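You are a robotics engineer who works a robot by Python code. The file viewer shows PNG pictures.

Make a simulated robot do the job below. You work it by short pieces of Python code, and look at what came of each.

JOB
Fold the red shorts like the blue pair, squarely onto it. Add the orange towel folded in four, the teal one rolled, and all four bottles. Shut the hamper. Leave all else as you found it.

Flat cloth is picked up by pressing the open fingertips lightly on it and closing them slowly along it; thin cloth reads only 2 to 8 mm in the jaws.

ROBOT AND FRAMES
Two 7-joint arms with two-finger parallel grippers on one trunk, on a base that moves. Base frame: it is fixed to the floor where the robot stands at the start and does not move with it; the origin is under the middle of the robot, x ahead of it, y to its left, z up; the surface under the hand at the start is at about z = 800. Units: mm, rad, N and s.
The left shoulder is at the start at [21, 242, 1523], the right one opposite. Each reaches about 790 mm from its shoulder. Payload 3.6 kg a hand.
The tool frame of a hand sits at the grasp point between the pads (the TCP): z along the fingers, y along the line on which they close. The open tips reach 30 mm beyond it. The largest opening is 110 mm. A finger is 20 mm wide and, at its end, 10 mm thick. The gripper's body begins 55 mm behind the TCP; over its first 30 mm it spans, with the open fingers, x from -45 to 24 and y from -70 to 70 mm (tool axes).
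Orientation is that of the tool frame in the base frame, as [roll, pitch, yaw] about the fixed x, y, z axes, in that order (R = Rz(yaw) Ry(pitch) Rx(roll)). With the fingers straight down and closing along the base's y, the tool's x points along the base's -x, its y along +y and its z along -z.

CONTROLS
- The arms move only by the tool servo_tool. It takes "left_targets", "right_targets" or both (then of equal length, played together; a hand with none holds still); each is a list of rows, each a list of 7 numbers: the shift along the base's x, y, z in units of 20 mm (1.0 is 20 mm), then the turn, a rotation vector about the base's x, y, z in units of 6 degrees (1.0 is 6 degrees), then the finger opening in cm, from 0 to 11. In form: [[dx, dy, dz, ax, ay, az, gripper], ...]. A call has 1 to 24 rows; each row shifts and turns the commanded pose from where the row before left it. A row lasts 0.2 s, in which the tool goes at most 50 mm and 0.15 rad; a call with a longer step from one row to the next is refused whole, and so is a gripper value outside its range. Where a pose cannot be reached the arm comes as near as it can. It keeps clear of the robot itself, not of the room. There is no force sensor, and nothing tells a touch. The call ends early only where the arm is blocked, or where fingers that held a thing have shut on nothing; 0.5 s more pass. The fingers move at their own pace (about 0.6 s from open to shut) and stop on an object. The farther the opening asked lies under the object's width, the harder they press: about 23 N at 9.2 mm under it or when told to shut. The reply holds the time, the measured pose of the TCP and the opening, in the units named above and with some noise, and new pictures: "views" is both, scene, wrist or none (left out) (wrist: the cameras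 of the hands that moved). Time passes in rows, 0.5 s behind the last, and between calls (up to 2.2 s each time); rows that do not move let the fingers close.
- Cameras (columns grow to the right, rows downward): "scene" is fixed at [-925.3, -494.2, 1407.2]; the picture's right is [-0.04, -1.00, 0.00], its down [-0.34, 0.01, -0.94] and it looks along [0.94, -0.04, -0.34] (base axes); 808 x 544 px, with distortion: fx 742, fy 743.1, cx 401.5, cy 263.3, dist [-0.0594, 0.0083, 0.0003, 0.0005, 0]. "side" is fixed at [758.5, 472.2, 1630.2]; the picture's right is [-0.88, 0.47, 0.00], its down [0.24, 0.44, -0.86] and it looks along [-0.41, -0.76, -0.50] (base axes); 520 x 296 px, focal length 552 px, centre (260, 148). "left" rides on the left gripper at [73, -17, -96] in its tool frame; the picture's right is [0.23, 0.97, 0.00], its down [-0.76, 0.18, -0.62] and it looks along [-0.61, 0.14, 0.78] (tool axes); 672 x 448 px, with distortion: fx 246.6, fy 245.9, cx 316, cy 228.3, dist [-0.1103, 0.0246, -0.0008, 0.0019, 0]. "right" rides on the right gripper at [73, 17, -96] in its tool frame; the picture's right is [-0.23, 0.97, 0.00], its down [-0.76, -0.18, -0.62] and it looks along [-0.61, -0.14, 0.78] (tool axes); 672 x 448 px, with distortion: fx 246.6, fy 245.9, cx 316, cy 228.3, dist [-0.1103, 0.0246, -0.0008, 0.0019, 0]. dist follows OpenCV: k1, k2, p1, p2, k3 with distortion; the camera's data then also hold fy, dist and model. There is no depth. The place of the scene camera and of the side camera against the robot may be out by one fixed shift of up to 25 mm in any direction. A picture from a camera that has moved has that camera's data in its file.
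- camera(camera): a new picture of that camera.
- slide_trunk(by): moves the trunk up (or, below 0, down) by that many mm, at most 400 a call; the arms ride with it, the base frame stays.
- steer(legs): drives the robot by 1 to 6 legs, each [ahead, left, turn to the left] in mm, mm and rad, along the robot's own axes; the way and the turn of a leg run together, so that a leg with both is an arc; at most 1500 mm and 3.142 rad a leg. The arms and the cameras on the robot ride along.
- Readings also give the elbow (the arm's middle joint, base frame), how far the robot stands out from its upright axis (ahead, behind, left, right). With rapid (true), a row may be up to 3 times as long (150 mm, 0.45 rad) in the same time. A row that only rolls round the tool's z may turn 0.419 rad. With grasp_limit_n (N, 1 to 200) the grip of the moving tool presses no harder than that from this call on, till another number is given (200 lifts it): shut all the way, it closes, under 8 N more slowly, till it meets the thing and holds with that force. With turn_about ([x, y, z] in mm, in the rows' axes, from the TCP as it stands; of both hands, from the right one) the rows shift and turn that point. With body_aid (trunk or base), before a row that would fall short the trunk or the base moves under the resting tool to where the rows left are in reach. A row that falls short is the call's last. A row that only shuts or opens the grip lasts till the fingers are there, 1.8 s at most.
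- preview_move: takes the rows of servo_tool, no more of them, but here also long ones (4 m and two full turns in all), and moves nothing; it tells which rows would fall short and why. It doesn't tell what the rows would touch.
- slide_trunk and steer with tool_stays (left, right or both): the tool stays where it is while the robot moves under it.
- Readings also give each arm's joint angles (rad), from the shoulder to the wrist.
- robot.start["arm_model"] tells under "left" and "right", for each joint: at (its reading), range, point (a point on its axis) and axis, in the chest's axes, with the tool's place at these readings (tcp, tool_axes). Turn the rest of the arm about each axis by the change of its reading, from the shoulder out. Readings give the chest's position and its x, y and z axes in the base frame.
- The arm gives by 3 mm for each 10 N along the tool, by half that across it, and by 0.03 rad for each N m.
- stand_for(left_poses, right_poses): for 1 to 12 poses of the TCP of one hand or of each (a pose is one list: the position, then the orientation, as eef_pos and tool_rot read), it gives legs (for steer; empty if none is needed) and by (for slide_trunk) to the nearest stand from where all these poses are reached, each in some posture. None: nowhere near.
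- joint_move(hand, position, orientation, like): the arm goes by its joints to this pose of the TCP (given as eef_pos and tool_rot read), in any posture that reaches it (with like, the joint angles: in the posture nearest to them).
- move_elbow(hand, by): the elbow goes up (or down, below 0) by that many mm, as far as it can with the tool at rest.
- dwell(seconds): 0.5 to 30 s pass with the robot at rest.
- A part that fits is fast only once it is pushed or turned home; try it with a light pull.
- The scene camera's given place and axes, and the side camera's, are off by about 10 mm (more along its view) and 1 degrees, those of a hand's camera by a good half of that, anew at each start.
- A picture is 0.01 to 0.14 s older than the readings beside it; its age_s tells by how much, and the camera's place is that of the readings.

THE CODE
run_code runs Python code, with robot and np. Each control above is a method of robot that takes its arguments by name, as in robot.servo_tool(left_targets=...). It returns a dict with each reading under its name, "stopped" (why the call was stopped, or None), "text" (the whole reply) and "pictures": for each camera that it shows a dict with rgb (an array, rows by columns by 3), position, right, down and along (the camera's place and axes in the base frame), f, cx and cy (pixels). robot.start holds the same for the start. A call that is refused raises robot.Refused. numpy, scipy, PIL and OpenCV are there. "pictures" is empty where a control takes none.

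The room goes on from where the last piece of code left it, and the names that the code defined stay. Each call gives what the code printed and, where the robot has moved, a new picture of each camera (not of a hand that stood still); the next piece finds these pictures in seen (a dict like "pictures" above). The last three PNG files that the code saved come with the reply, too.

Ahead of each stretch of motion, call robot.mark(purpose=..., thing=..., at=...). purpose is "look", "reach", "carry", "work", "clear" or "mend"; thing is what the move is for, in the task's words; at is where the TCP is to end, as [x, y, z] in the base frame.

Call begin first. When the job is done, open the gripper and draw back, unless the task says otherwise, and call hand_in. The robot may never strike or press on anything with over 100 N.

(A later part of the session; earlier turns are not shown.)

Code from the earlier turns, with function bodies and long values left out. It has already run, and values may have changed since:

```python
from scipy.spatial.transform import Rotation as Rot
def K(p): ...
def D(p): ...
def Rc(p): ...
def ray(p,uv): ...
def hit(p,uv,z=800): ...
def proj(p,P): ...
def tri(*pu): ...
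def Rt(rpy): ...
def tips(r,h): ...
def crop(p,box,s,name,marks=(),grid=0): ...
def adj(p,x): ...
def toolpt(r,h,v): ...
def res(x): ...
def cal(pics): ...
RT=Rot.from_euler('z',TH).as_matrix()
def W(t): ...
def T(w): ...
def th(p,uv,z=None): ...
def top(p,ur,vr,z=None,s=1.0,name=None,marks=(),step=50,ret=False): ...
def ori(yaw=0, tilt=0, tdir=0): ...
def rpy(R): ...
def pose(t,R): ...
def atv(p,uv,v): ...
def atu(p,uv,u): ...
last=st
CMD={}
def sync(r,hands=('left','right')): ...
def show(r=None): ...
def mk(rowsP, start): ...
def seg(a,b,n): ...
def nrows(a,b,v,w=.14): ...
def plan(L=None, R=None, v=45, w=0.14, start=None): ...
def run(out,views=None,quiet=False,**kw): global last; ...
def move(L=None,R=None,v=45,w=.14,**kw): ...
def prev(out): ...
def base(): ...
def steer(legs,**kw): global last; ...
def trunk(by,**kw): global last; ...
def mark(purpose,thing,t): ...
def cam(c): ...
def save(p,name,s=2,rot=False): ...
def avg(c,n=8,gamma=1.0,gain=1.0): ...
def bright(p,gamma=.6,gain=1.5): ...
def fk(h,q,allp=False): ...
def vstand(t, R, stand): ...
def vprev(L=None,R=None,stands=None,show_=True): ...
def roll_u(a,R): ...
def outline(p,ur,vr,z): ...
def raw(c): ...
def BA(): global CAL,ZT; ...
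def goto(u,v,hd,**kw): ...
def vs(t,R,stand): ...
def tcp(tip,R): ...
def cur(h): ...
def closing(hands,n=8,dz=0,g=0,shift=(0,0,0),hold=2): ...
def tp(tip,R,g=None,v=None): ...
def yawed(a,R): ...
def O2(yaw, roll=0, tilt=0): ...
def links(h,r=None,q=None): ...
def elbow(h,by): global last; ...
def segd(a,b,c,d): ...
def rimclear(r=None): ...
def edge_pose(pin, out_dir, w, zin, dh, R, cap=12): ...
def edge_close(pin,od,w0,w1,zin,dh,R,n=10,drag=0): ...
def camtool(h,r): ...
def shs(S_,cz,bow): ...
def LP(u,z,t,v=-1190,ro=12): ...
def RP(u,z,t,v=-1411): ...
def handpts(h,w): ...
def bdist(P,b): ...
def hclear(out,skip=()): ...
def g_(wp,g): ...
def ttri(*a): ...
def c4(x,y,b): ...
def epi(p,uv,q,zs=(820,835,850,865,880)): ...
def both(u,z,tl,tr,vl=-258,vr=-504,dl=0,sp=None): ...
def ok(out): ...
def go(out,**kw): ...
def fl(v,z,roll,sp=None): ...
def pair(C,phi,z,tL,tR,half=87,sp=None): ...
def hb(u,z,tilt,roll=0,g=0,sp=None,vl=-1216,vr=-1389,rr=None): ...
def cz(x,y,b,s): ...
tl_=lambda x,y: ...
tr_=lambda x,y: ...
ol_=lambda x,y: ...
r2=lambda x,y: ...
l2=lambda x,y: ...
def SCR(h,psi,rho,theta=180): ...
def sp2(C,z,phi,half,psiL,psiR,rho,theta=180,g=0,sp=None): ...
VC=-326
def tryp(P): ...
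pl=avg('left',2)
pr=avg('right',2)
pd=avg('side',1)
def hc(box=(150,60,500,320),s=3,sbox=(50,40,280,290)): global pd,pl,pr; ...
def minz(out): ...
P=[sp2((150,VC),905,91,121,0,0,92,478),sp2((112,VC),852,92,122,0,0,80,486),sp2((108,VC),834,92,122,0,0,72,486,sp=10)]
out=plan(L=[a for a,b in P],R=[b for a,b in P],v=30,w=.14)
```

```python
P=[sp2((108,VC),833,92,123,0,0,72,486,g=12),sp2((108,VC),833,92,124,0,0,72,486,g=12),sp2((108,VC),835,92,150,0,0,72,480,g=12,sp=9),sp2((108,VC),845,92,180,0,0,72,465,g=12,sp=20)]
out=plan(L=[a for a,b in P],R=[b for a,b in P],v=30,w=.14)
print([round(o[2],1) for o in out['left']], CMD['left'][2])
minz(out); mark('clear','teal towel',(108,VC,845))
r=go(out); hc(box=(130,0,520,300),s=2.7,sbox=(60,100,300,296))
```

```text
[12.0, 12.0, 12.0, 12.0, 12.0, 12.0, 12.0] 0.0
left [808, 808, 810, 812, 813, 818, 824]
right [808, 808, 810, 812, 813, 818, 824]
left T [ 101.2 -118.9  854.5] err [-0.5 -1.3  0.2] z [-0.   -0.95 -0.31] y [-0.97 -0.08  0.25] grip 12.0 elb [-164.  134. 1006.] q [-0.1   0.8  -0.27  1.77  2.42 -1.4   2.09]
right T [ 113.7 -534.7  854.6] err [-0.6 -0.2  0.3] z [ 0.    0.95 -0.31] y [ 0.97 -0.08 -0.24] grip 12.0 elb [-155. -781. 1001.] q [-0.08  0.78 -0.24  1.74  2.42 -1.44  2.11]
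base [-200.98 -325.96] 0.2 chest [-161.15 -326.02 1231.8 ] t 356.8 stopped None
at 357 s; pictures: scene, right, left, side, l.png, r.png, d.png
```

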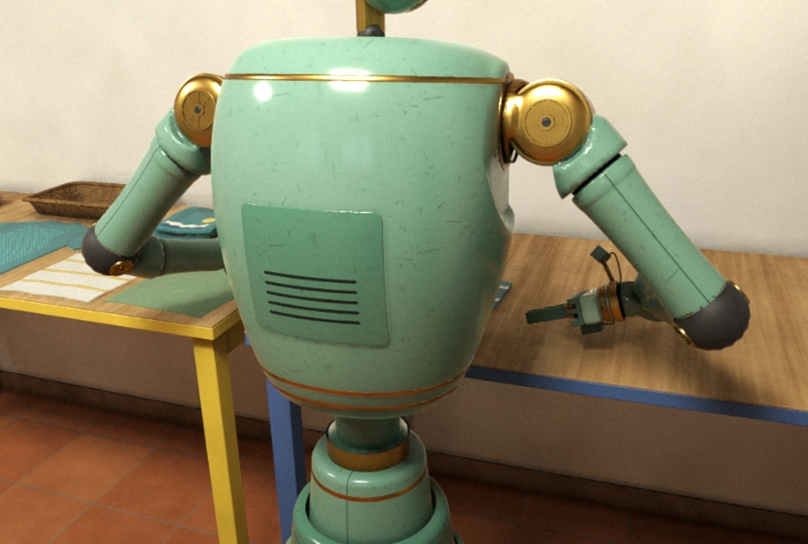

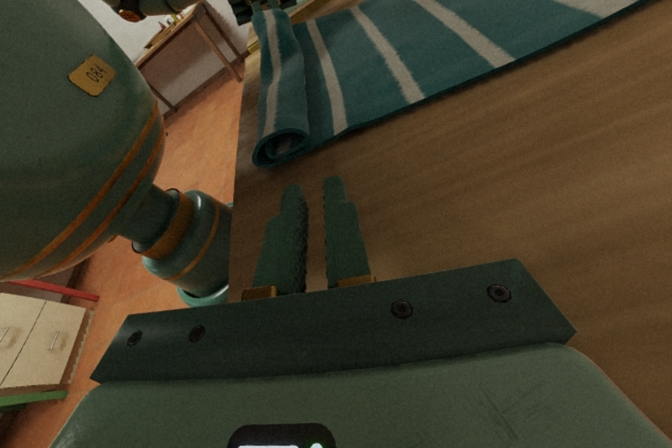

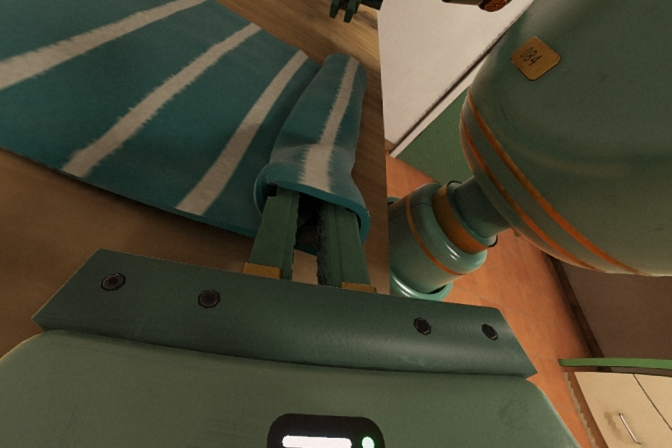

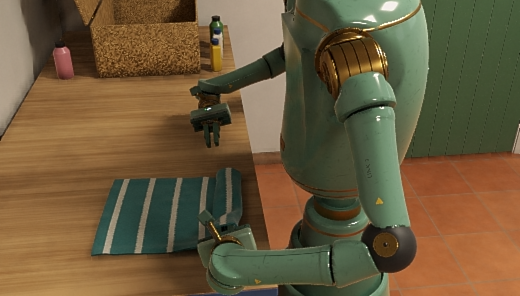

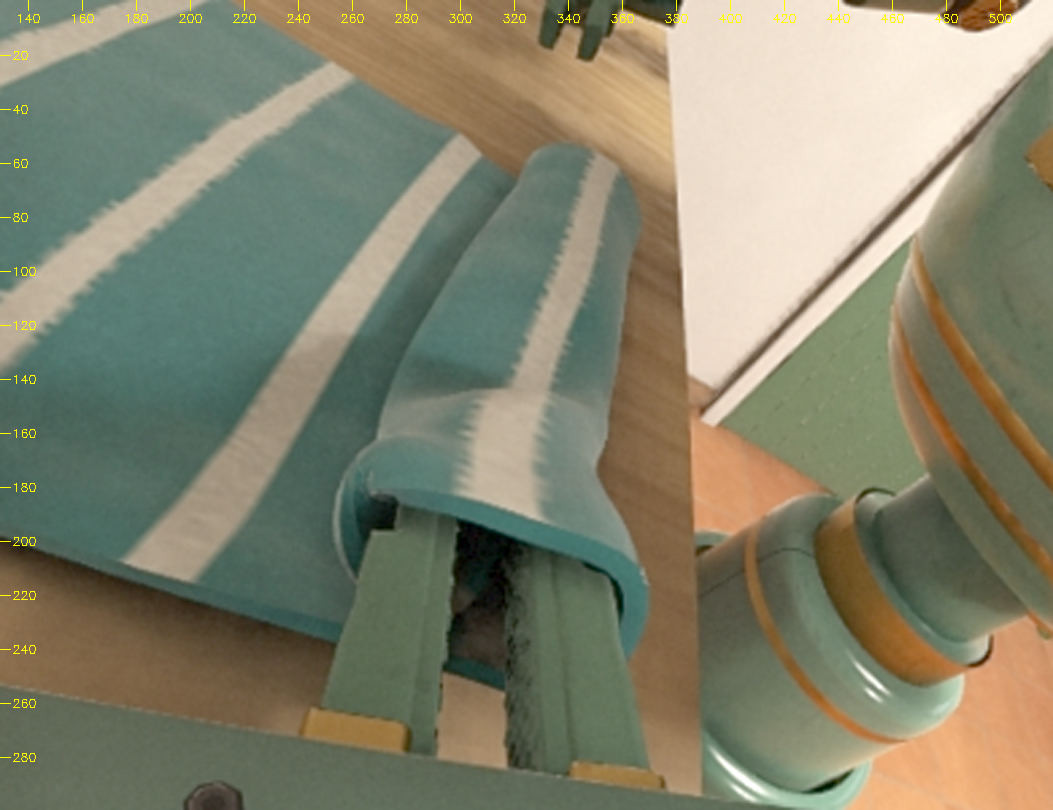

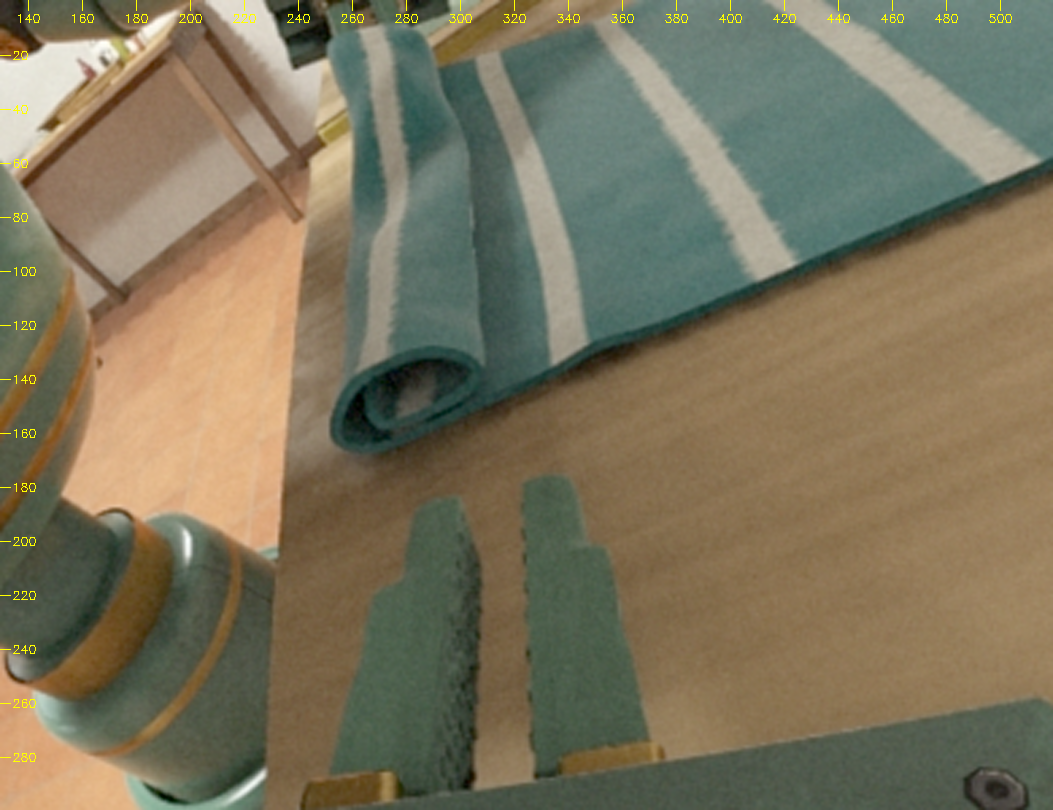

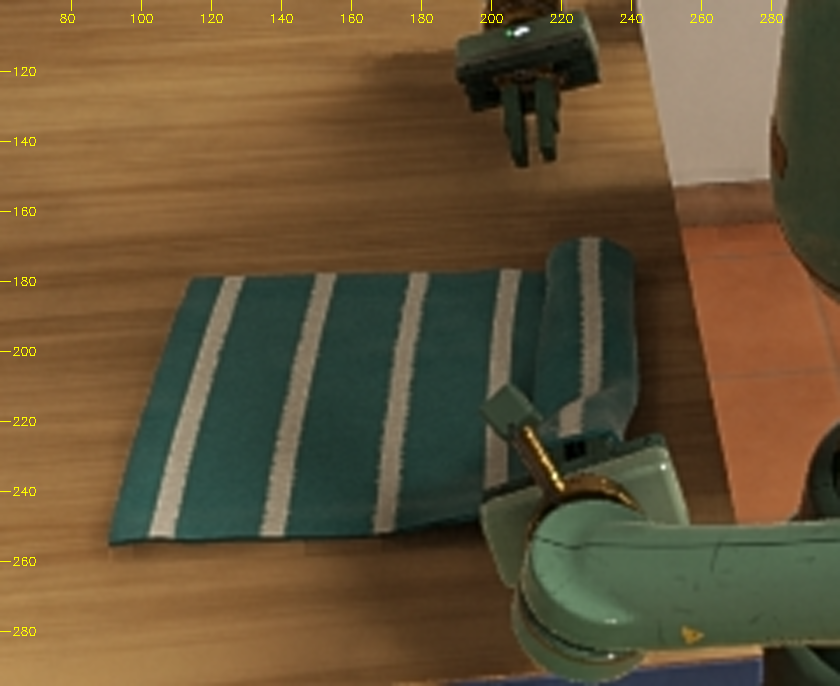

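```python
print('far L',th(pd,(91,255),800),'far R',th(pd,(114,179),800))
print('stripe4 R',th(pd,(205.5,177),801),'stripe3 L',th(pd,(169,252),801),'stripe3 R',th(pd,(179,178),801))
print('right cam: stripe4 R',th(pr,(341,131),801),'stripe3 R',th(pr,(417,100),801),'stripe2',th(pr,(505,63),801))
print('core bottom',th(pr,(280,162),798), th(pr,(266,167),799))
print('left cam: stripe4 R',th(pl,(302,52),801),'stripe3R',th(pl,(256,25),801),' stripe4 L',th(pl,(190,211),803),'stripe3 L',th(pl,(72,172),801))
for uv in ((252,157),(308,138),(290,129),(275,132),(280,163)): print(uv,atv(pr,uv,-437))
print(ttri((pr,(269,138)),(pl,(352,57))),ttri((pr,(269,138)),(pd,(228,167.5))))
```

```text
far L [[ 389.26 -135.97  800.  ]] far R [[ 374.58 -432.49  800.  ]]
stripe4 R [[ 135.03 -414.32  801.  ]] stripe3 L [[ 221.29 -126.22  801.  ]] stripe3 R [[ 204.56 -417.14  801.  ]]
right cam: stripe4 R [[ 137.15 -401.13  801.  ]] stripe3 R [[ 207.03 -411.18  801.  ]] stripe2 [[ 277.38 -418.03  801.  ]]
core bottom [[  66.74 -394.33  798.  ]] [[  49.47 -391.38  799.  ]]
left cam: stripe4 R [[ 138.81 -437.41  801.  ]] stripe3R [[ 208.84 -438.2   801.  ]]  stripe4 L [[ 157.7  -132.11  803.  ]] stripe3 L [[ 225.28 -128.78  801.  ]]
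(252, 157) [[  68.82 -437.    845.63]]
(308, 138) [[ 115.14 -437.    835.47]]
(290, 129) [[ 107.72 -437.    849.89]]
(275, 132) [[  97.1  -437.    853.99]]
(280, 163) [[  83.64 -437.    827.42]]
(array([  79.6, -410.5,  837.9]), [1.1, 1.1]) (array([  76.4, -402.9,  833.3]), [1.3, 1.3])
at 357 s; pictures: none, as the robot has not moved
```

```python
HD=-3.7
def PALM(h,psi,rho=90):
    s=1 if h=='left' else -1
    return Rot.from_euler('z',HD,degrees=True).as_matrix()@SCR(h,90-psi,rho,180)
def palm(h,C,off,zb,psi,rho=90,g=110,sp=None):
    # lower finger's back: its tip at C + off across the sheet, height zb
    s=1 if h=='left' else -1; a=np.radians(HD); n=np.array([-np.sin(a),np.cos(a)])
    R=PALM(h,psi,rho); Rt=RT.T@R; y=Rt[:,1]*(-1 if Rt[2,1]>0 else 1)
    tip=np.r_[np.array(C,float)+s*off*n,zb]-y*65
    return tp(tip,R,g,sp)
def spin(h,tip,psi_s,rho,ths,g=None): return [tp(tip,SCR(h,psi_s,rho,t),g) for t in ths]
for psi,off in((45,35),(35,45),(25,55)):
    R_=spin('right',(120,-500,945),0,85,(450,360,270,200))+[palm('right',(95,-272),off,850,psi),palm('right',(95,-272),off,822,psi),palm('right',(210,-280),off,822,psi)]
    r=robot.preview_move(right_targets=mk([(W(w[0]),w[1],110.) for w in R_],CMD['right'])); print(psi,r['text'][:600])
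print(last['text'])
```

```text
45 right hand would fall short: row 5, 6, 7 (row 5: the arm would meet the robot's body; short by 168.0 mm and 0.716 rad; another posture of the arm reaches the last pose; with body_aid the robot looks for a place from which the rows are in reach)
35 right hand would fall short: row 5 (row 5: the arm would meet the robot's body; short by 167.0 mm and 0.855 rad; another posture of the arm reaches the last pose; with body_aid the robot looks for a place from which the rows are in reach)
25 right hand would fall short: row 5, 6 (row 5: the arm would meet the robot's body; short by 168.0 mm and 1.012 rad; another posture of the arm reaches the last pose; with body_aid the robot looks for a place from which the rows are in reach)
time: 356.8
left_eef_pos: [389.7, -385.8, 854.5]
left_tool_rot: [2.472, -1.162, -1.232]
left_grip_width: 12.0
left_joint angles: [-0.098, 0.798, -0.271, 1.77, 2.417, -1.403, 2.089]
left_elbow: [234.0, -54.1, 1006.0]
right_eef_pos: [250.6, -777.8, 854.6]
right_tool_rot: [-2.473, -1.166, 0.489]
right_grip_width: 12.0
right_joint angles: [-0.084, 0.775, -0.243, 1.742, 2.419, -1.436, 2.108]
right_elbow: [-89.0, -910.1, 1000.9]
left joints allow a turn about the tool's z of: [5.934, -1.396]
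right joints allow a turn about the tool's z of: [1.396, -5.934]
trunk travel left (down, up): [-346.0, 417.0]
robot x, y, heading: [33.0, -469.2, -0.368]
stands out: [380.0, 320.0, 540.0, 530.0]
chest position: [70.1, -483.7, 1231.8]
chest axes: [[0.9289, -0.3536, -0.1103], [0.3558, 0.9346, 0.0], [0.1031, -0.0392, 0.9939]]
at 357 s; pictures: scene, side
```

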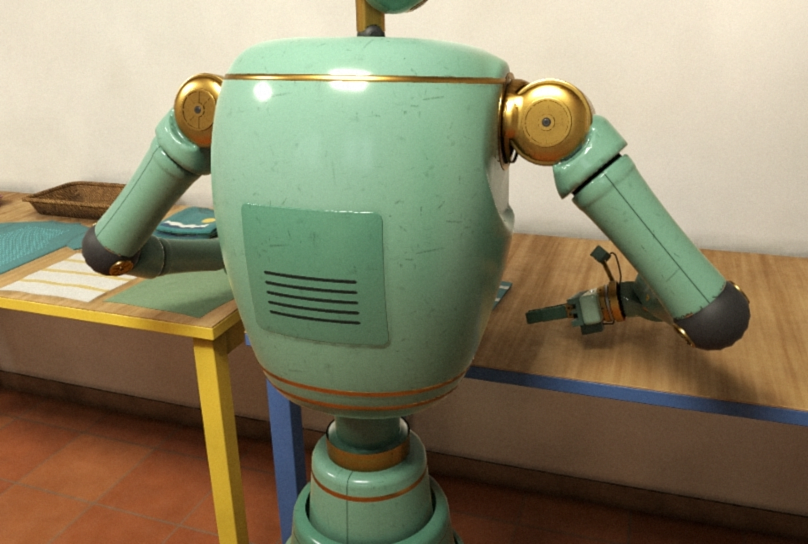

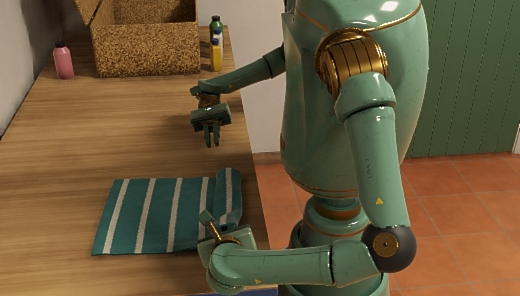

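```python
def vtest(st,psi,off,us):
    res=[]
    a={}
    for h,s in(('left',1),('right',-1)):
        pre=spin(h,(110,VC+s*190,945),0,85,(450,360,270,200))
        rows=[(W(w[0]),w[1],110.) for w in pre]
        ws=[palm(h,(us[0],-272),off,870,psi)]+[palm(h,(u,-272-0.065*(u-95)),off,825+(u-95)*.06,psi) for u in us]
        rows+=[vstand(w[0],w[1],st)+(110.,) for w in ws]
        a[h+'_targets']=mk(rows,CMD[h])
    return robot.preview_move(**a)['text']
for st in ((-330,-275,-3.7,1232),(-380,-275,-3.7,1232),(-380,-275,-3.7,1170),(-430,-275,-3.7,1170)):
    for psi,off in((30,45),(15,62)):
        print(st,psi,vtest(st,psi,off,[95,200,300,350,400,450,500])[:330])
```

```text
(-330, -275, -3.7, 1232) 30 left hand would fall short: row 5, 11, 12 (row 5: the arm would meet the robot's body; short by 112.0 mm and 0.785 rad; the last pose is in reach with the trunk moved by -150.0 mm; with body_aid the robot looks for a place from which the rows are in reach)
right hand would fall short: row 5, 11, 12 (row 5: the arm would meet the
(-330, -275, -3.7, 1232) 15 left hand would fall short: row 5, 11, 12 (row 5: the arm would meet the robot's body; short by 108.0 mm and 0.995 rad; the last pose is in reach with the trunk moved by -150.0 mm; with body_aid the robot looks for a place from which the rows are in reach)
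right hand would fall short: row 5, 11, 12 (row 5: the arm would meet the
(-380, -275, -3.7, 1232) 30 left hand would fall short: row 5, 10, 11, 12 (row 5: the arm would meet the robot's body; short by 132.0 mm and 0.768 rad; the last pose is in reach with the trunk moved by -250.0 mm; with body_aid the robot looks for a place from which the rows are in reach)
right hand would fall short: row 5, 10, 11, 12 (row 5: the arm would 
(-380, -275, -3.7, 1232) 15 left hand would fall short: row 5, 10, 11, 12 (row 5: the arm would meet the robot's body; short by 130.0 mm and 0.977 rad; the last pose is in reach with the trunk moved by -200.0 mm; with body_aid the robot looks for a place from which the rows are in reach)
right hand would fall short: row 5, 10, 11, 12 (row 5: the arm would 
(-380, -275, -3.7, 1170) 30 left hand would fall short: row 5, 11, 12 (row 5: the arm would meet the robot's body; short by 130.0 mm and 0.733 rad; the last pose is in reach with the trunk moved by -250.0 mm; with body_aid the robot looks for a place from which the rows are in reach)
right hand would fall short: row 5, 11, 12 (row 5: the arm would meet the
(-380, -275, -3.7, 1170) 15 left hand would fall short: row 5, 11, 12 (row 5: the arm would meet the robot's body; short by 134.0 mm and 0.977 rad; the last pose is in reach with the trunk moved by -200.0 mm; with body_aid the robot looks for a place from which the rows are in reach)
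right hand would fall short: row 5, 11, 12 (row 5: the arm would meet the
(-430, -275, -3.7, 1170) 30 left hand would fall short: row 5, 10, 11, 12 (row 5: the arm would meet the robot's body; short by 152.0 mm and 0.733 rad; the last pose is in reach with the trunk moved by -250.0 mm; with body_aid the robot looks for a place from which the rows are in reach)
right hand would fall short: row 5, 10, 11, 12 (row 5: the arm would 
(-430, -275, -3.7, 1170) 15 left hand would fall short: row 5, 10, 11, 12 (row 5: the arm would meet the robot's body; short by 160.0 mm and 0.977 rad; the last pose is in reach with the trunk moved by -300.0 mm; with body_aid the robot looks for a place from which the rows are in reach)
right hand would fall short: row 5, 10, 11, 12 (row 5: the arm would
at 357 s; pictures: scene, side
```

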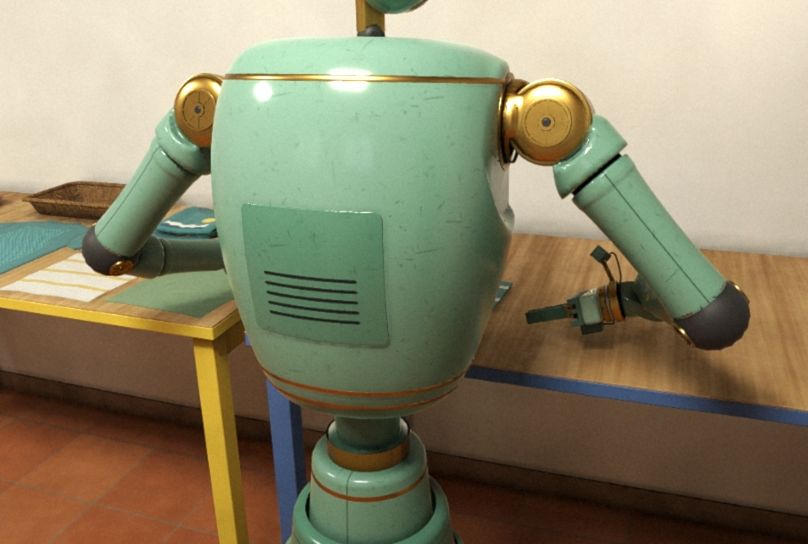

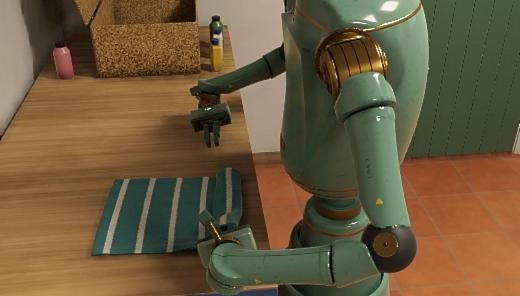

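```python
def vtest(st,psi,off,us):
    a={}
    for h,s in(('left',1),('right',-1)):
        pre=[tp((130,VC+s*185,945),SCR(h,5,85,450)),tp((180,VC+s*170,945),SCR(h,15,88,360)),tp((230,VC+s*150,945),SCR(h,25,90,270)),tp((270,VC+s*120,945),SCR(h,40,90,200)),tp((290,VC+s*90,945),SCR(h,55,90,180))]
        rows=[(W(w[0]),w[1],110.) for w in pre]
        ws=[palm(h,(us[0],-272),off,870,psi)]+[palm(h,(u,-272-0.065*(u-95)),off,825+(u-95)*.06,psi) for u in us]
        rows+=[vstand(w[0],w[1],st)+(110.,) for w in ws]
        a[h+'_targets']=mk(rows,CMD[h])
    return robot.preview_move(**a)['text']
for st in ((-300,-275,-3.7,1232),(-340,-275,-3.7,1232),(-380,-275,-3.7,1232),(-340,-275,-3.7,1150),(-380,-275,-3.7,1120)):
    for psi,off in((30,45),(15,62)):
        print(st,psi,vtest(st,psi,off,[95,200,300,350,400,450,500])[:150])
```

```text
(-300, -275, -3.7, 1232) 30 left hand would fall short: row 5, 13 (row 5: the arm would meet the robot's body; short by 22.0 mm and 0.244 rad; the last pose is in reach with the 
(-300, -275, -3.7, 1232) 15 left hand would fall short: row 5, 13 (row 5: the arm would meet the robot's body; short by 22.0 mm and 0.244 rad; the last pose is in reach with the 
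(-340, -275, -3.7, 1232) 30 left hand would fall short: row 5, 12, 13 (row 5: the arm would meet the robot's body; short by 22.0 mm and 0.244 rad; the last pose is in reach with 
(-340, -275, -3.7, 1232) 15 left hand would fall short: row 5, 6, 12, 13 (row 5: the arm would meet the robot's body; short by 22.0 mm and 0.244 rad; the last pose is in reach wi
(-380, -275, -3.7, 1232) 30 left hand would fall short: row 5, 11, 12, 13 (row 5: the arm would meet the robot's body; short by 22.0 mm and 0.244 rad; the last pose is in reach w
(-380, -275, -3.7, 1232) 15 left hand would fall short: row 5, 6, 11, 12, 13 (row 5: the arm would meet the robot's body; short by 22.0 mm and 0.244 rad; the last pose is in reac
(-340, -275, -3.7, 1150) 30 left hand would fall short: row 5, 12, 13 (row 5: the arm would meet the robot's body; short by 22.0 mm and 0.244 rad; the last pose is in reach with 
(-340, -275, -3.7, 1150) 15 left hand would fall short: row 5, 6, 13 (row 5: the arm would meet the robot's body; short by 22.0 mm and 0.244 rad; the last pose is in reach with t
(-380, -275, -3.7, 1120) 30 left hand would fall short: row 5, 12, 13 (row 5: the arm would meet the robot's body; short by 22.0 mm and 0.244 rad; the last pose is in reach with 
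(-380, -275, -3.7, 1120) 15 left hand would fall short: row 5, 6, 7, 8, 13 (row 5: the arm would meet the robot's body; short by 22.0 mm and 0.244 rad; the last pose is in reach
at 357 s; pictures: scene, side
```

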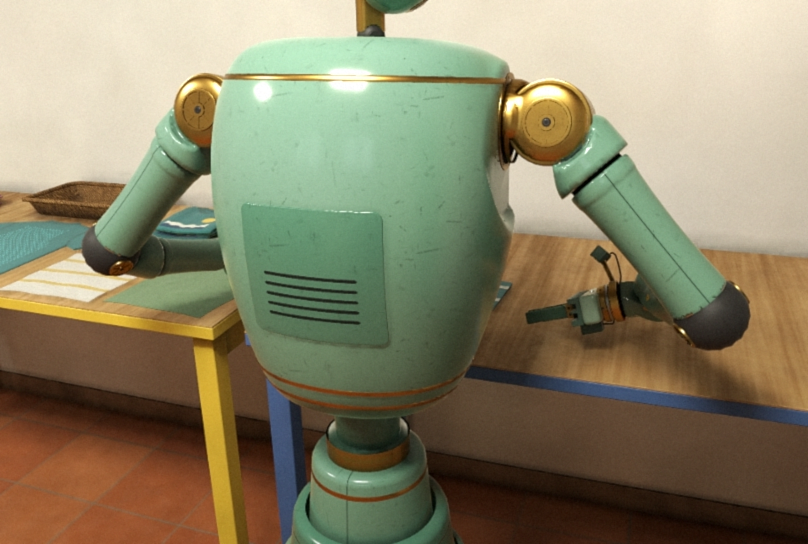

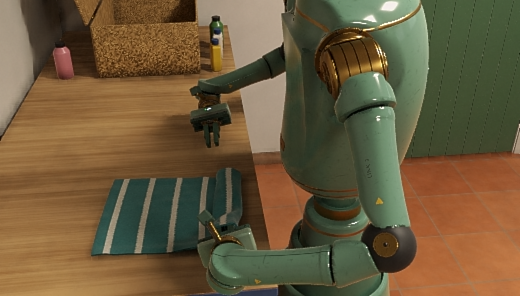

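```python
def vtest(st,psi,off,us,rmid=60,rho=90):
    a={}
    for h,s in(('left',1),('right',-1)):
        pre=[tp((130,VC+s*185,930),SCR(h,5,70,450)),tp((170,VC+s*165,930),SCR(h,20,55,360)),tp((220,VC+s*140,930),SCR(h,40,50,270)),tp((250,VC+s*100,925),SCR(h,90-psi,rmid,195))]
        rows=[(W(w[0]),w[1],110.) for w in pre]
        ws=[palm(h,(us[0],-272),off,860,psi,rho=75),palm(h,(us[0],-272),off,850,psi,rho=rho)]+[palm(h,(u,-272-0.065*(u-95)),off,825+(u-95)*.06,psi,rho=rho) for u in us]
        rows+=[vstand(w[0],w[1],st)+(110.,) for w in ws]
        a[h+'_targets']=mk(rows,CMD[h])
    return robot.preview_move(**a)['text']
for st in ((-340,-275,-3.7,1232),(-340,-275,-3.7,1150),(-380,-275,-3.7,1120)):
    for psi,off in((35,45),(20,58)):
      for rho in (90,84):
        print(st,psi,rho,vtest(st,psi,off,[95,200,300,350,400,450,500],55,rho)[:150])
```

```text
(-340, -275, -3.7, 1232) 35 90 left hand would fall short: row 12, 13 (row 12: the arm is stretched; short by 42.0 mm and 0.0 rad; the last pose is in reach with the trunk moved by 
(-340, -275, -3.7, 1232) 35 84 left hand would fall short: row 12, 13 (row 12: the arm is stretched; short by 35.0 mm and 0.0 rad; the last pose is in reach with the trunk moved by 
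(-340, -275, -3.7, 1232) 20 90 left hand would fall short: row 12, 13 (row 12: the arm is stretched; short by 18.0 mm and 0.0 rad; the last pose is in reach with the trunk moved by 
(-340, -275, -3.7, 1232) 20 84 left hand would fall short: row 12, 13 (row 12: the arm is stretched; short by 13.0 mm and 0.0 rad; the last pose is in reach with the trunk moved by 
(-340, -275, -3.7, 1150) 35 90 left hand would fall short: row 13 (row 13: the arm is stretched; short by 47.0 mm and 0.0 rad; the last pose is in reach with the trunk moved by -150
(-340, -275, -3.7, 1150) 35 84 left hand would fall short: row 13 (row 13: the arm is stretched; short by 45.0 mm and 0.0 rad; the last pose is in reach with the trunk moved by -150
(-340, -275, -3.7, 1150) 20 90 left hand would fall short: row 13 (row 13: the arm is stretched; short by 25.0 mm and 0.0 rad; the last pose is in reach with the trunk moved by -150
(-340, -275, -3.7, 1150) 20 84 left hand would fall short: row 13 (row 13: the arm is stretched; short by 23.0 mm and 0.0 rad; the last pose is in reach with the trunk moved by -150
(-380, -275, -3.7, 1120) 35 90 left hand would fall short: row 12, 13 (row 12: the arm is stretched; short by 26.0 mm and 0.0 rad; the last pose is in reach with the trunk moved by 
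(-380, -275, -3.7, 1120) 35 84 left hand would fall short: row 12, 13 (row 12: the arm is stretched; short by 25.0 mm and 0.0 rad; the last pose is in reach with the trunk moved by 
(-380, -275, -3.7, 1120) 20 90 left hand would fall short: row 13 (row 13: the arm is stretched; short by 53.0 mm and 0.0 rad; the last pose is in reach with the trunk moved by -200
(-380, -275, -3.7, 1120) 20 84 left hand would fall short: row 13 (row 13: the arm is stretched; short by 53.0 mm and 0.0 rad; the last pose is in reach with the trunk moved by -200
at 357 s; pictures: scene, side
```

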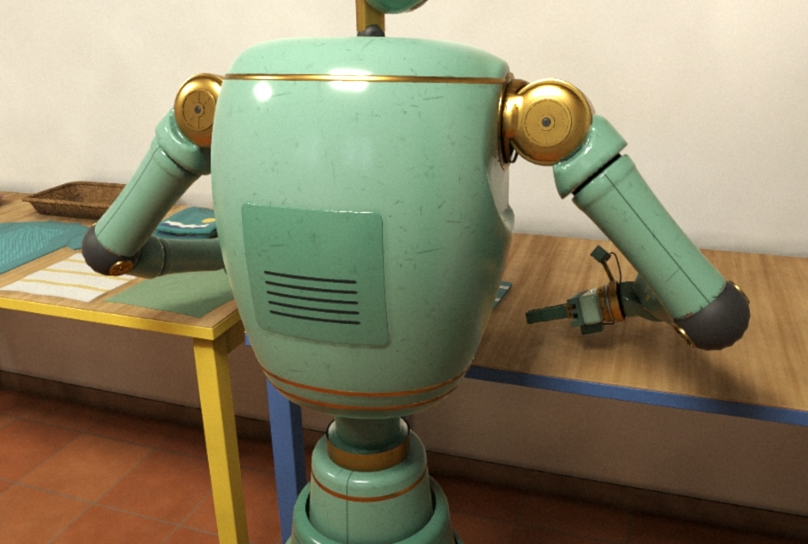

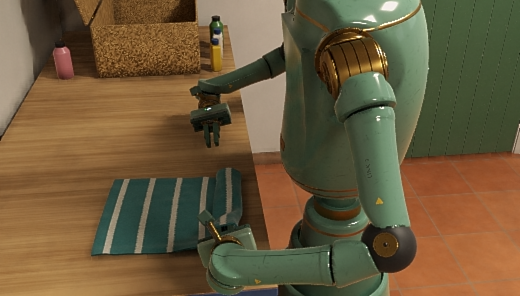

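```python
for st in ((-260,-275,-3.7,1232),(-280,-275,-3.7,1232),(-300,-275,-3.7,1232)):
    for psi,off in((35,45),(28,50),(20,58)):
        t=vtest(st,psi,off,[90,200,300,350,400,450,490],55,90); print(st,psi,[l[:130] for l in t.split('\n')[:2]])
```

```text
(-260, -275, -3.7, 1232) 35 ['right hand would fall short: row 13 (row 13: the arm is stretched; short by 5.0 mm and 0.0 rad; the last pose is in reach with the']
(-260, -275, -3.7, 1232) 28 ['every row is in reach']
(-260, -275, -3.7, 1232) 20 ["right hand would fall short: row 5, 6 (row 5: the arm would meet the robot's body; short by 9.0 mm and 0.035 rad; another posture "]
(-280, -275, -3.7, 1232) 35 ['left hand would fall short: row 13 (row 13: the arm is stretched; short by 20.0 mm and 0.0 rad; the last pose is in reach with the', 'right hand would fall short: row 13 (row 13: the arm is stretched; short by 26.0 mm and 0.0 rad; the last pose is in reach with th']
(-280, -275, -3.7, 1232) 28 ['left hand would fall short: row 13 (row 13: the arm is stretched; short by 8.0 mm and 0.0 rad; the last pose is in reach with the ', 'right hand would fall short: row 13 (row 13: the arm is stretched; short by 15.0 mm and 0.0 rad; the last pose is in reach with th']
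(-280, -275, -3.7, 1232) 20 ['right hand would fall short: row 13 (row 13: the arm is stretched; short by 8.0 mm and 0.0 rad; the last pose is in reach with the']
(-300, -275, -3.7, 1232) 35 ['left hand would fall short: row 13 (row 13: the arm is stretched; short by 41.0 mm and 0.0 rad; the last pose is in reach with the', 'right hand would fall short: row 12, 13 (row 12: the arm is stretched; short by 6.0 mm and 0.0 rad; the last pose is in reach with']
(-300, -275, -3.7, 1232) 28 ['left hand would fall short: row 13 (row 13: the arm is stretched; short by 28.0 mm and 0.0 rad; the last pose is in reach with the', 'right hand would fall short: row 13 (row 13: the arm is stretched; short by 36.0 mm and 0.0 rad; the last pose is in reach with th']
(-300, -275, -3.7, 1232) 20 ['left hand would fall short: row 13 (row 13: the arm is stretched; short by 18.0 mm and 0.0 rad; the last pose is in reach with the', 'right hand would fall short: row 13 (row 13: the arm is stretched; short by 28.0 mm and 0.0 rad; the last pose is in reach with th']
at 357 s; pictures: scene, side
```

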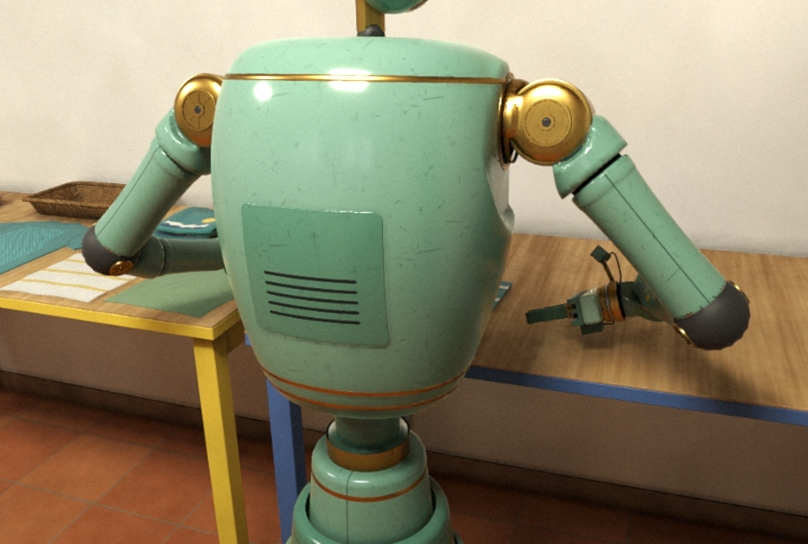

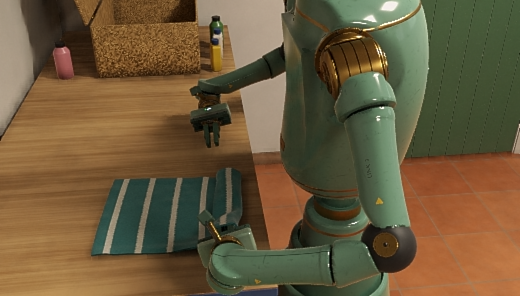

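```python
Rp=SCR('right',0,58,450)
out=plan(R=[tp((92,-425,862),Rp,12),tp((82,-364,850),Rp,12),tp((81,-360,828),Rp,12,14),tp((81,-360,820),Rp,12,5)],v=40)
minz(out); mark('mend','teal towel',(81,-360,820))
r=go(out); hc(box=(130,0,520,300),s=2.7,sbox=(60,100,300,296))
```

```text
right [838, 846, 853, 847, 841, 830, 819, 815, 811]
left T [ 101.1 -118.8  854.6] err [-0.6 -1.3  0.3] z [-0.   -0.95 -0.31] y [-0.97 -0.08  0.25] grip 12.2 elb [-163.  134. 1006.] q [-0.1   0.8  -0.27  1.77  2.42 -1.4   2.09]
right T [  80.3 -384.6  836.1] err [-0.7  0.8  0.2] z [ 0.    0.85 -0.53] y [ 1. -0.  0.] grip 12.0 elb [-156. -714.  954.] q [-0.04  0.53 -0.51  2.03  1.6  -1.23  2.33]
base [-200.98 -325.96] 0.2 chest [-161.69 -325.48 1232.6 ] t 359.0 stopped None
at 359 s; pictures: scene, right, side, l.png, r.png, d.png
```

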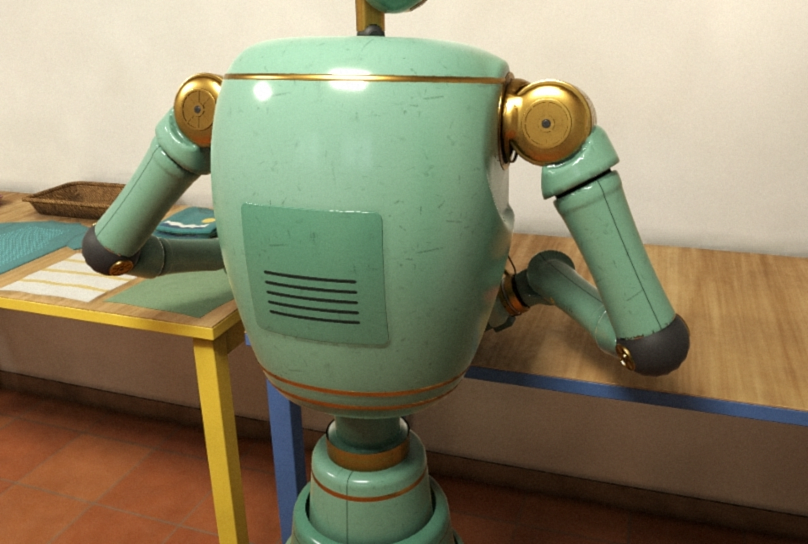

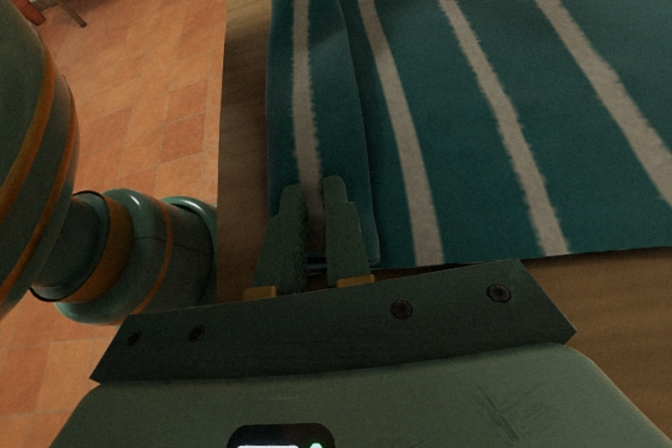

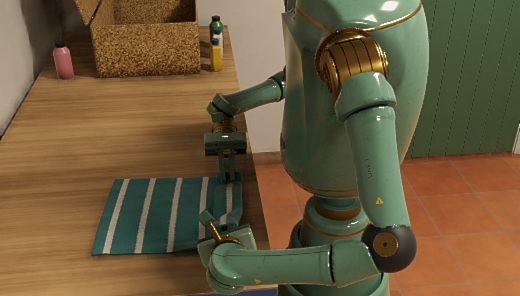

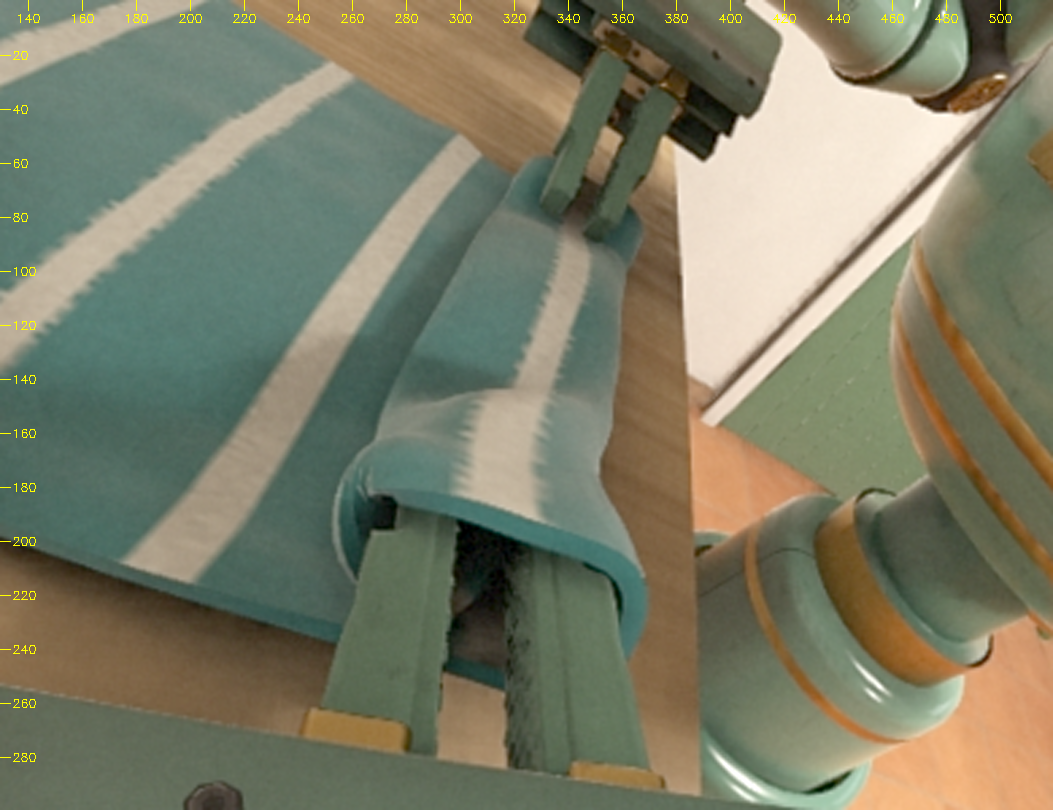

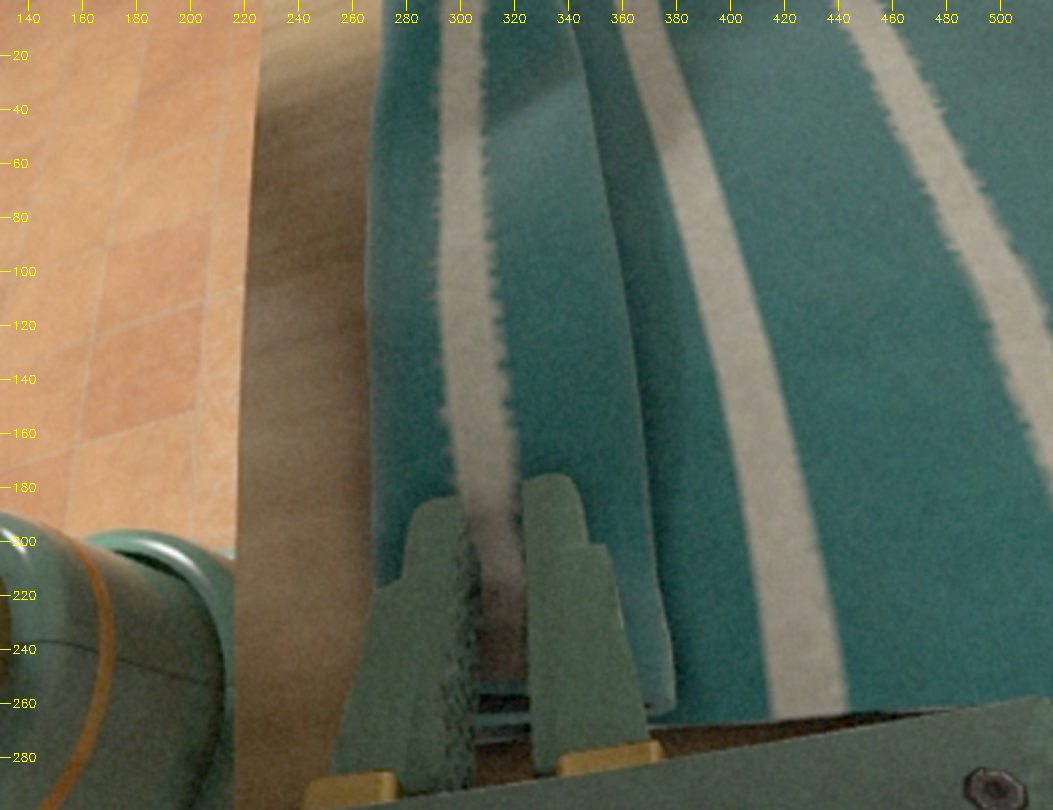

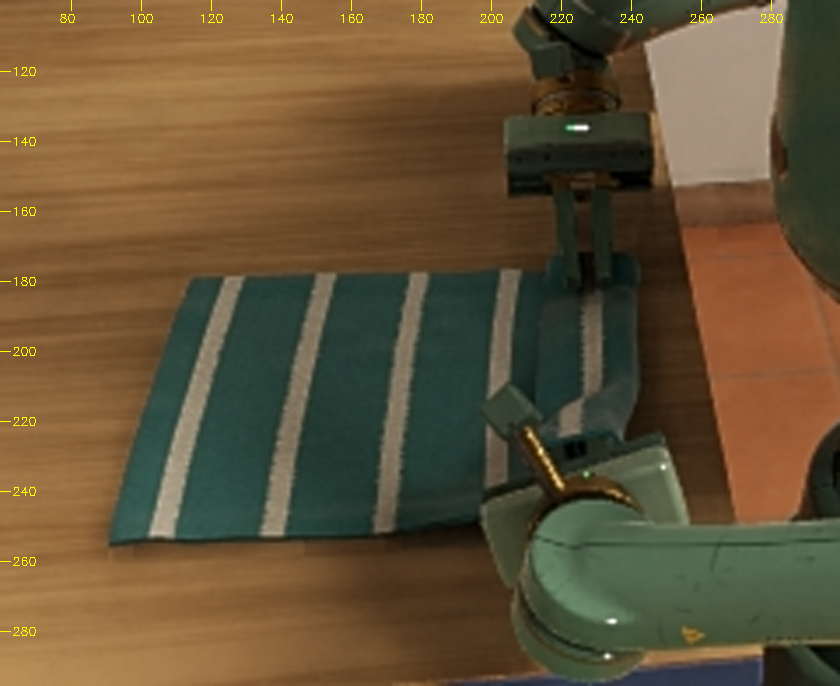

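```python
Rl=SCR('left',0,68,458)
out=plan(R=[tp((81,-360,817.5),Rp,12),None,None],L=[None,tp((103,-125,841),Rl,12,7),tp((104,-100,843),Rl,12,12)],v=40)
minz(out); mark('clear','teal towel',(104,-100,843))
r=go(out); hc(box=(130,0,520,300),s=2.7,sbox=(60,100,300,296))
```

```text
left [824, 825, 827, 828, 829, 830, 830]
right [809, 809, 809, 809, 809, 809, 809]
left T [103.8 -73.6 854.5] err [-0.2 -1.4  0.3] z [ 0.   -0.93 -0.38] y [-0.99 -0.05  0.13] grip 12.2 elb [-166.  148. 1022.] q [-0.13  0.86 -0.19  1.73  2.45 -1.48  1.98]
right T [  80.4 -385.1  834.8] err [-0.6  0.4  1.4] z [ 0.    0.85 -0.53] y [ 1. -0.  0.] grip 12.0 elb [-156. -714.  954.] q [-0.04  0.53 -0.51  2.02  1.61 -1.22  2.32]
base [-200.98 -325.96] 0.2 chest [-161.87 -325.55 1232.8 ] t 361.4 stopped None
at 361 s; pictures: scene, left, side, l.png, r.png, d.png
```

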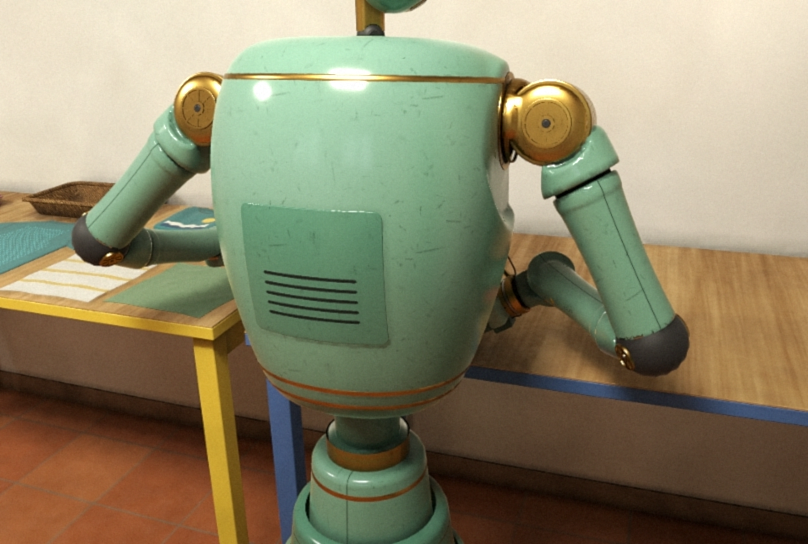

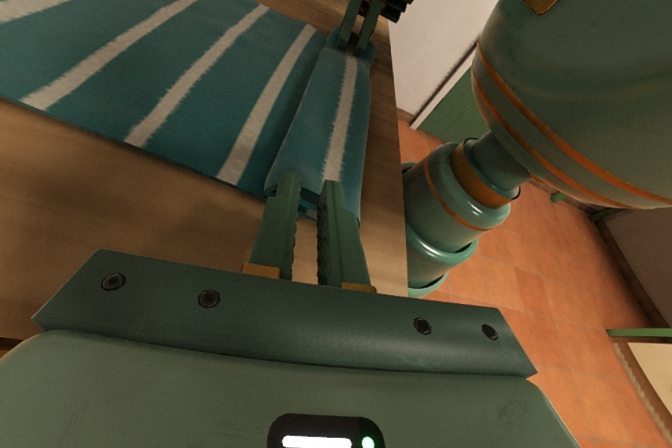

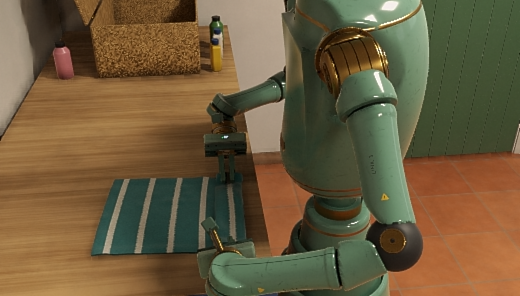

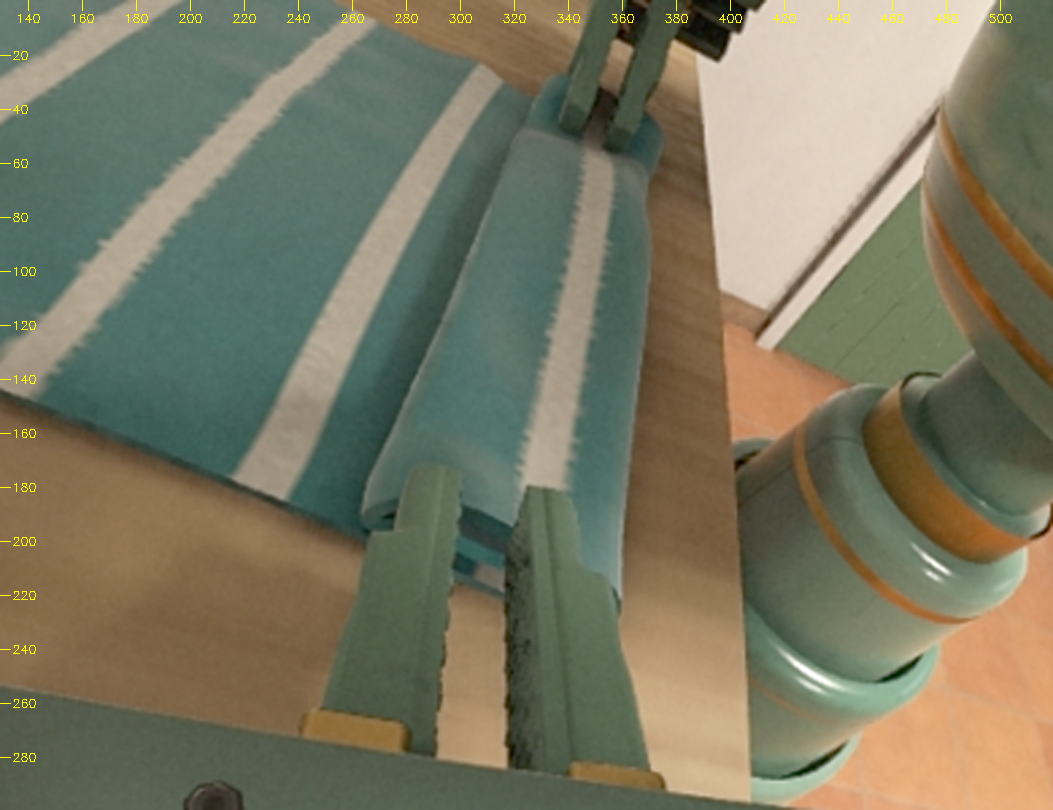

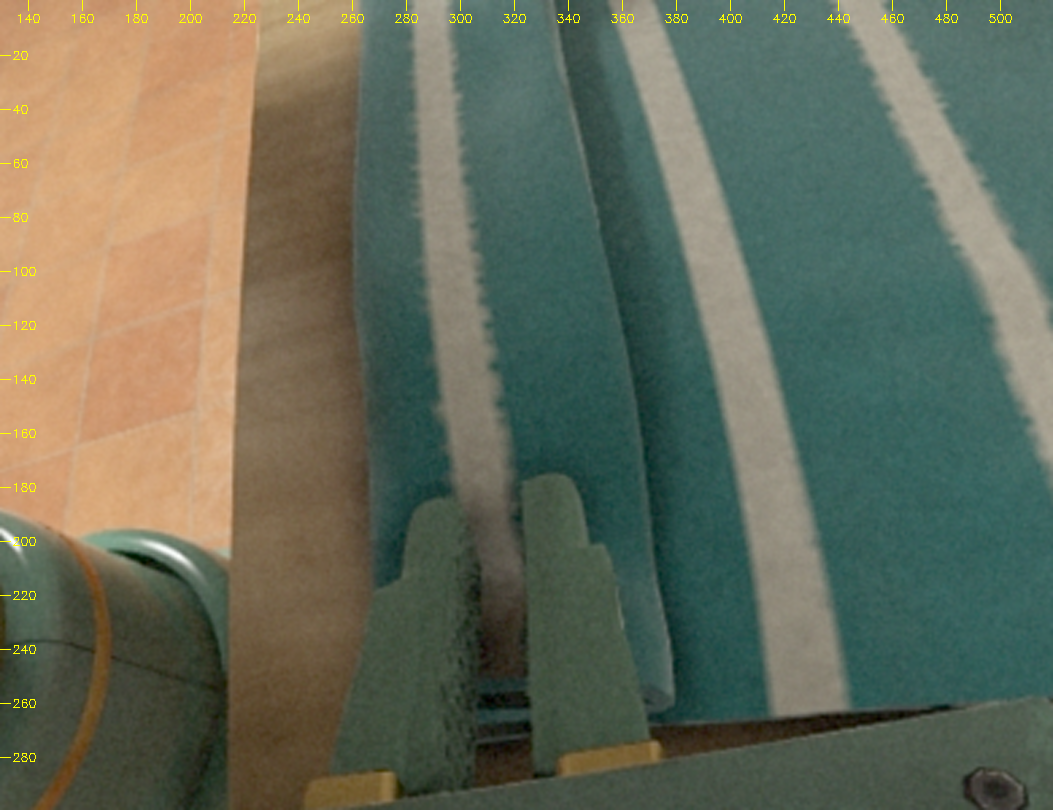

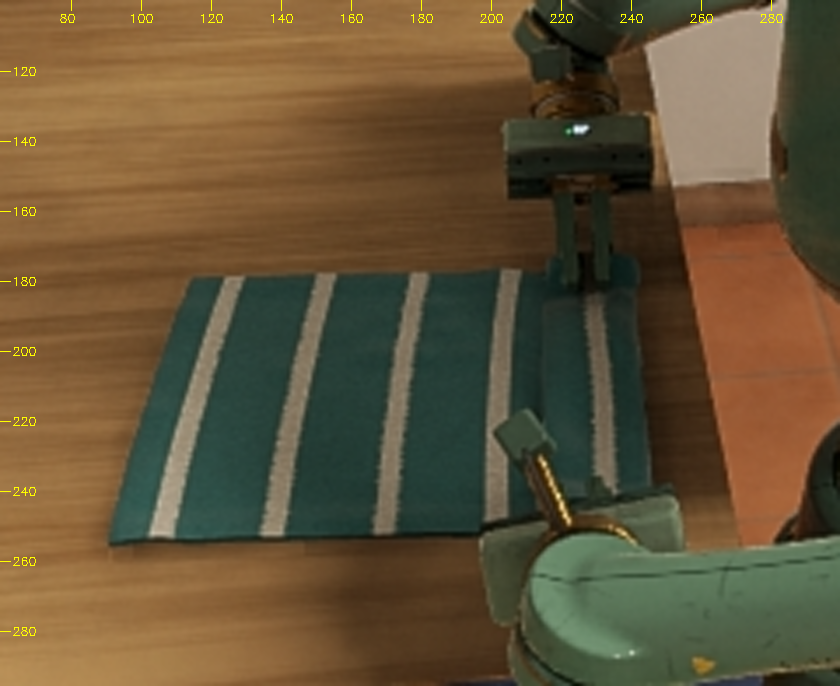

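```python
WP={}
for h,s in(('left',1),('right',-1)):
    first=tp((110,-112,880),SCR(h,0,66,445),25) if h=='left' else tp((88,-385,875),SCR(h,0,60,440),25)
    WP[h]=[first,tp((135,VC+s*(175 if s>0 else 115),915),SCR(h,18,56,360),60),tp((175,VC+s*(135 if s>0 else 115),925),SCR(h,40,50,270),110),tp((185,VC+s*85,925),SCR(h,62,55,195),110)]
out=plan(L=WP['left'],R=WP['right'],v=40,w=.148)
def handgap(out):
    from scipy.spatial.distance import cdist
    n=len(out['left']); return [int(cdist(*[out[h][i][0]+handpts(h,max(out[h][i][2],8))@out[h][i][1].T for h in('left','right')]).min()) for i in range(n)]
minz(out); print(handgap(out)); r=prev(out)
```

```text
left [851, 869, 869, 869, 870, 870, 871, 872, 873, 875, 878, 881, 880, 879, 879, 881, 884, 888, 893, 900, 908, 917, 908, 900, 893, 887, 881, 876, 873, 871]
right [836, 863, 864, 865, 866, 867, 868, 870, 872, 875, 878, 881, 880, 879, 879, 881, 884, 888, 893, 900, 908, 917, 908, 900, 893, 887, 881, 876, 873, 871]
[256, 261, 261, 259, 257, 255, 253, 250, 248, 245, 243, 241, 230, 220, 211, 202, 192, 182, 173, 166, 160, 156, 151, 148, 146, 146, 147, 149, 152, 147]
every row is in reach
at 361 s; pictures: scene, side
```

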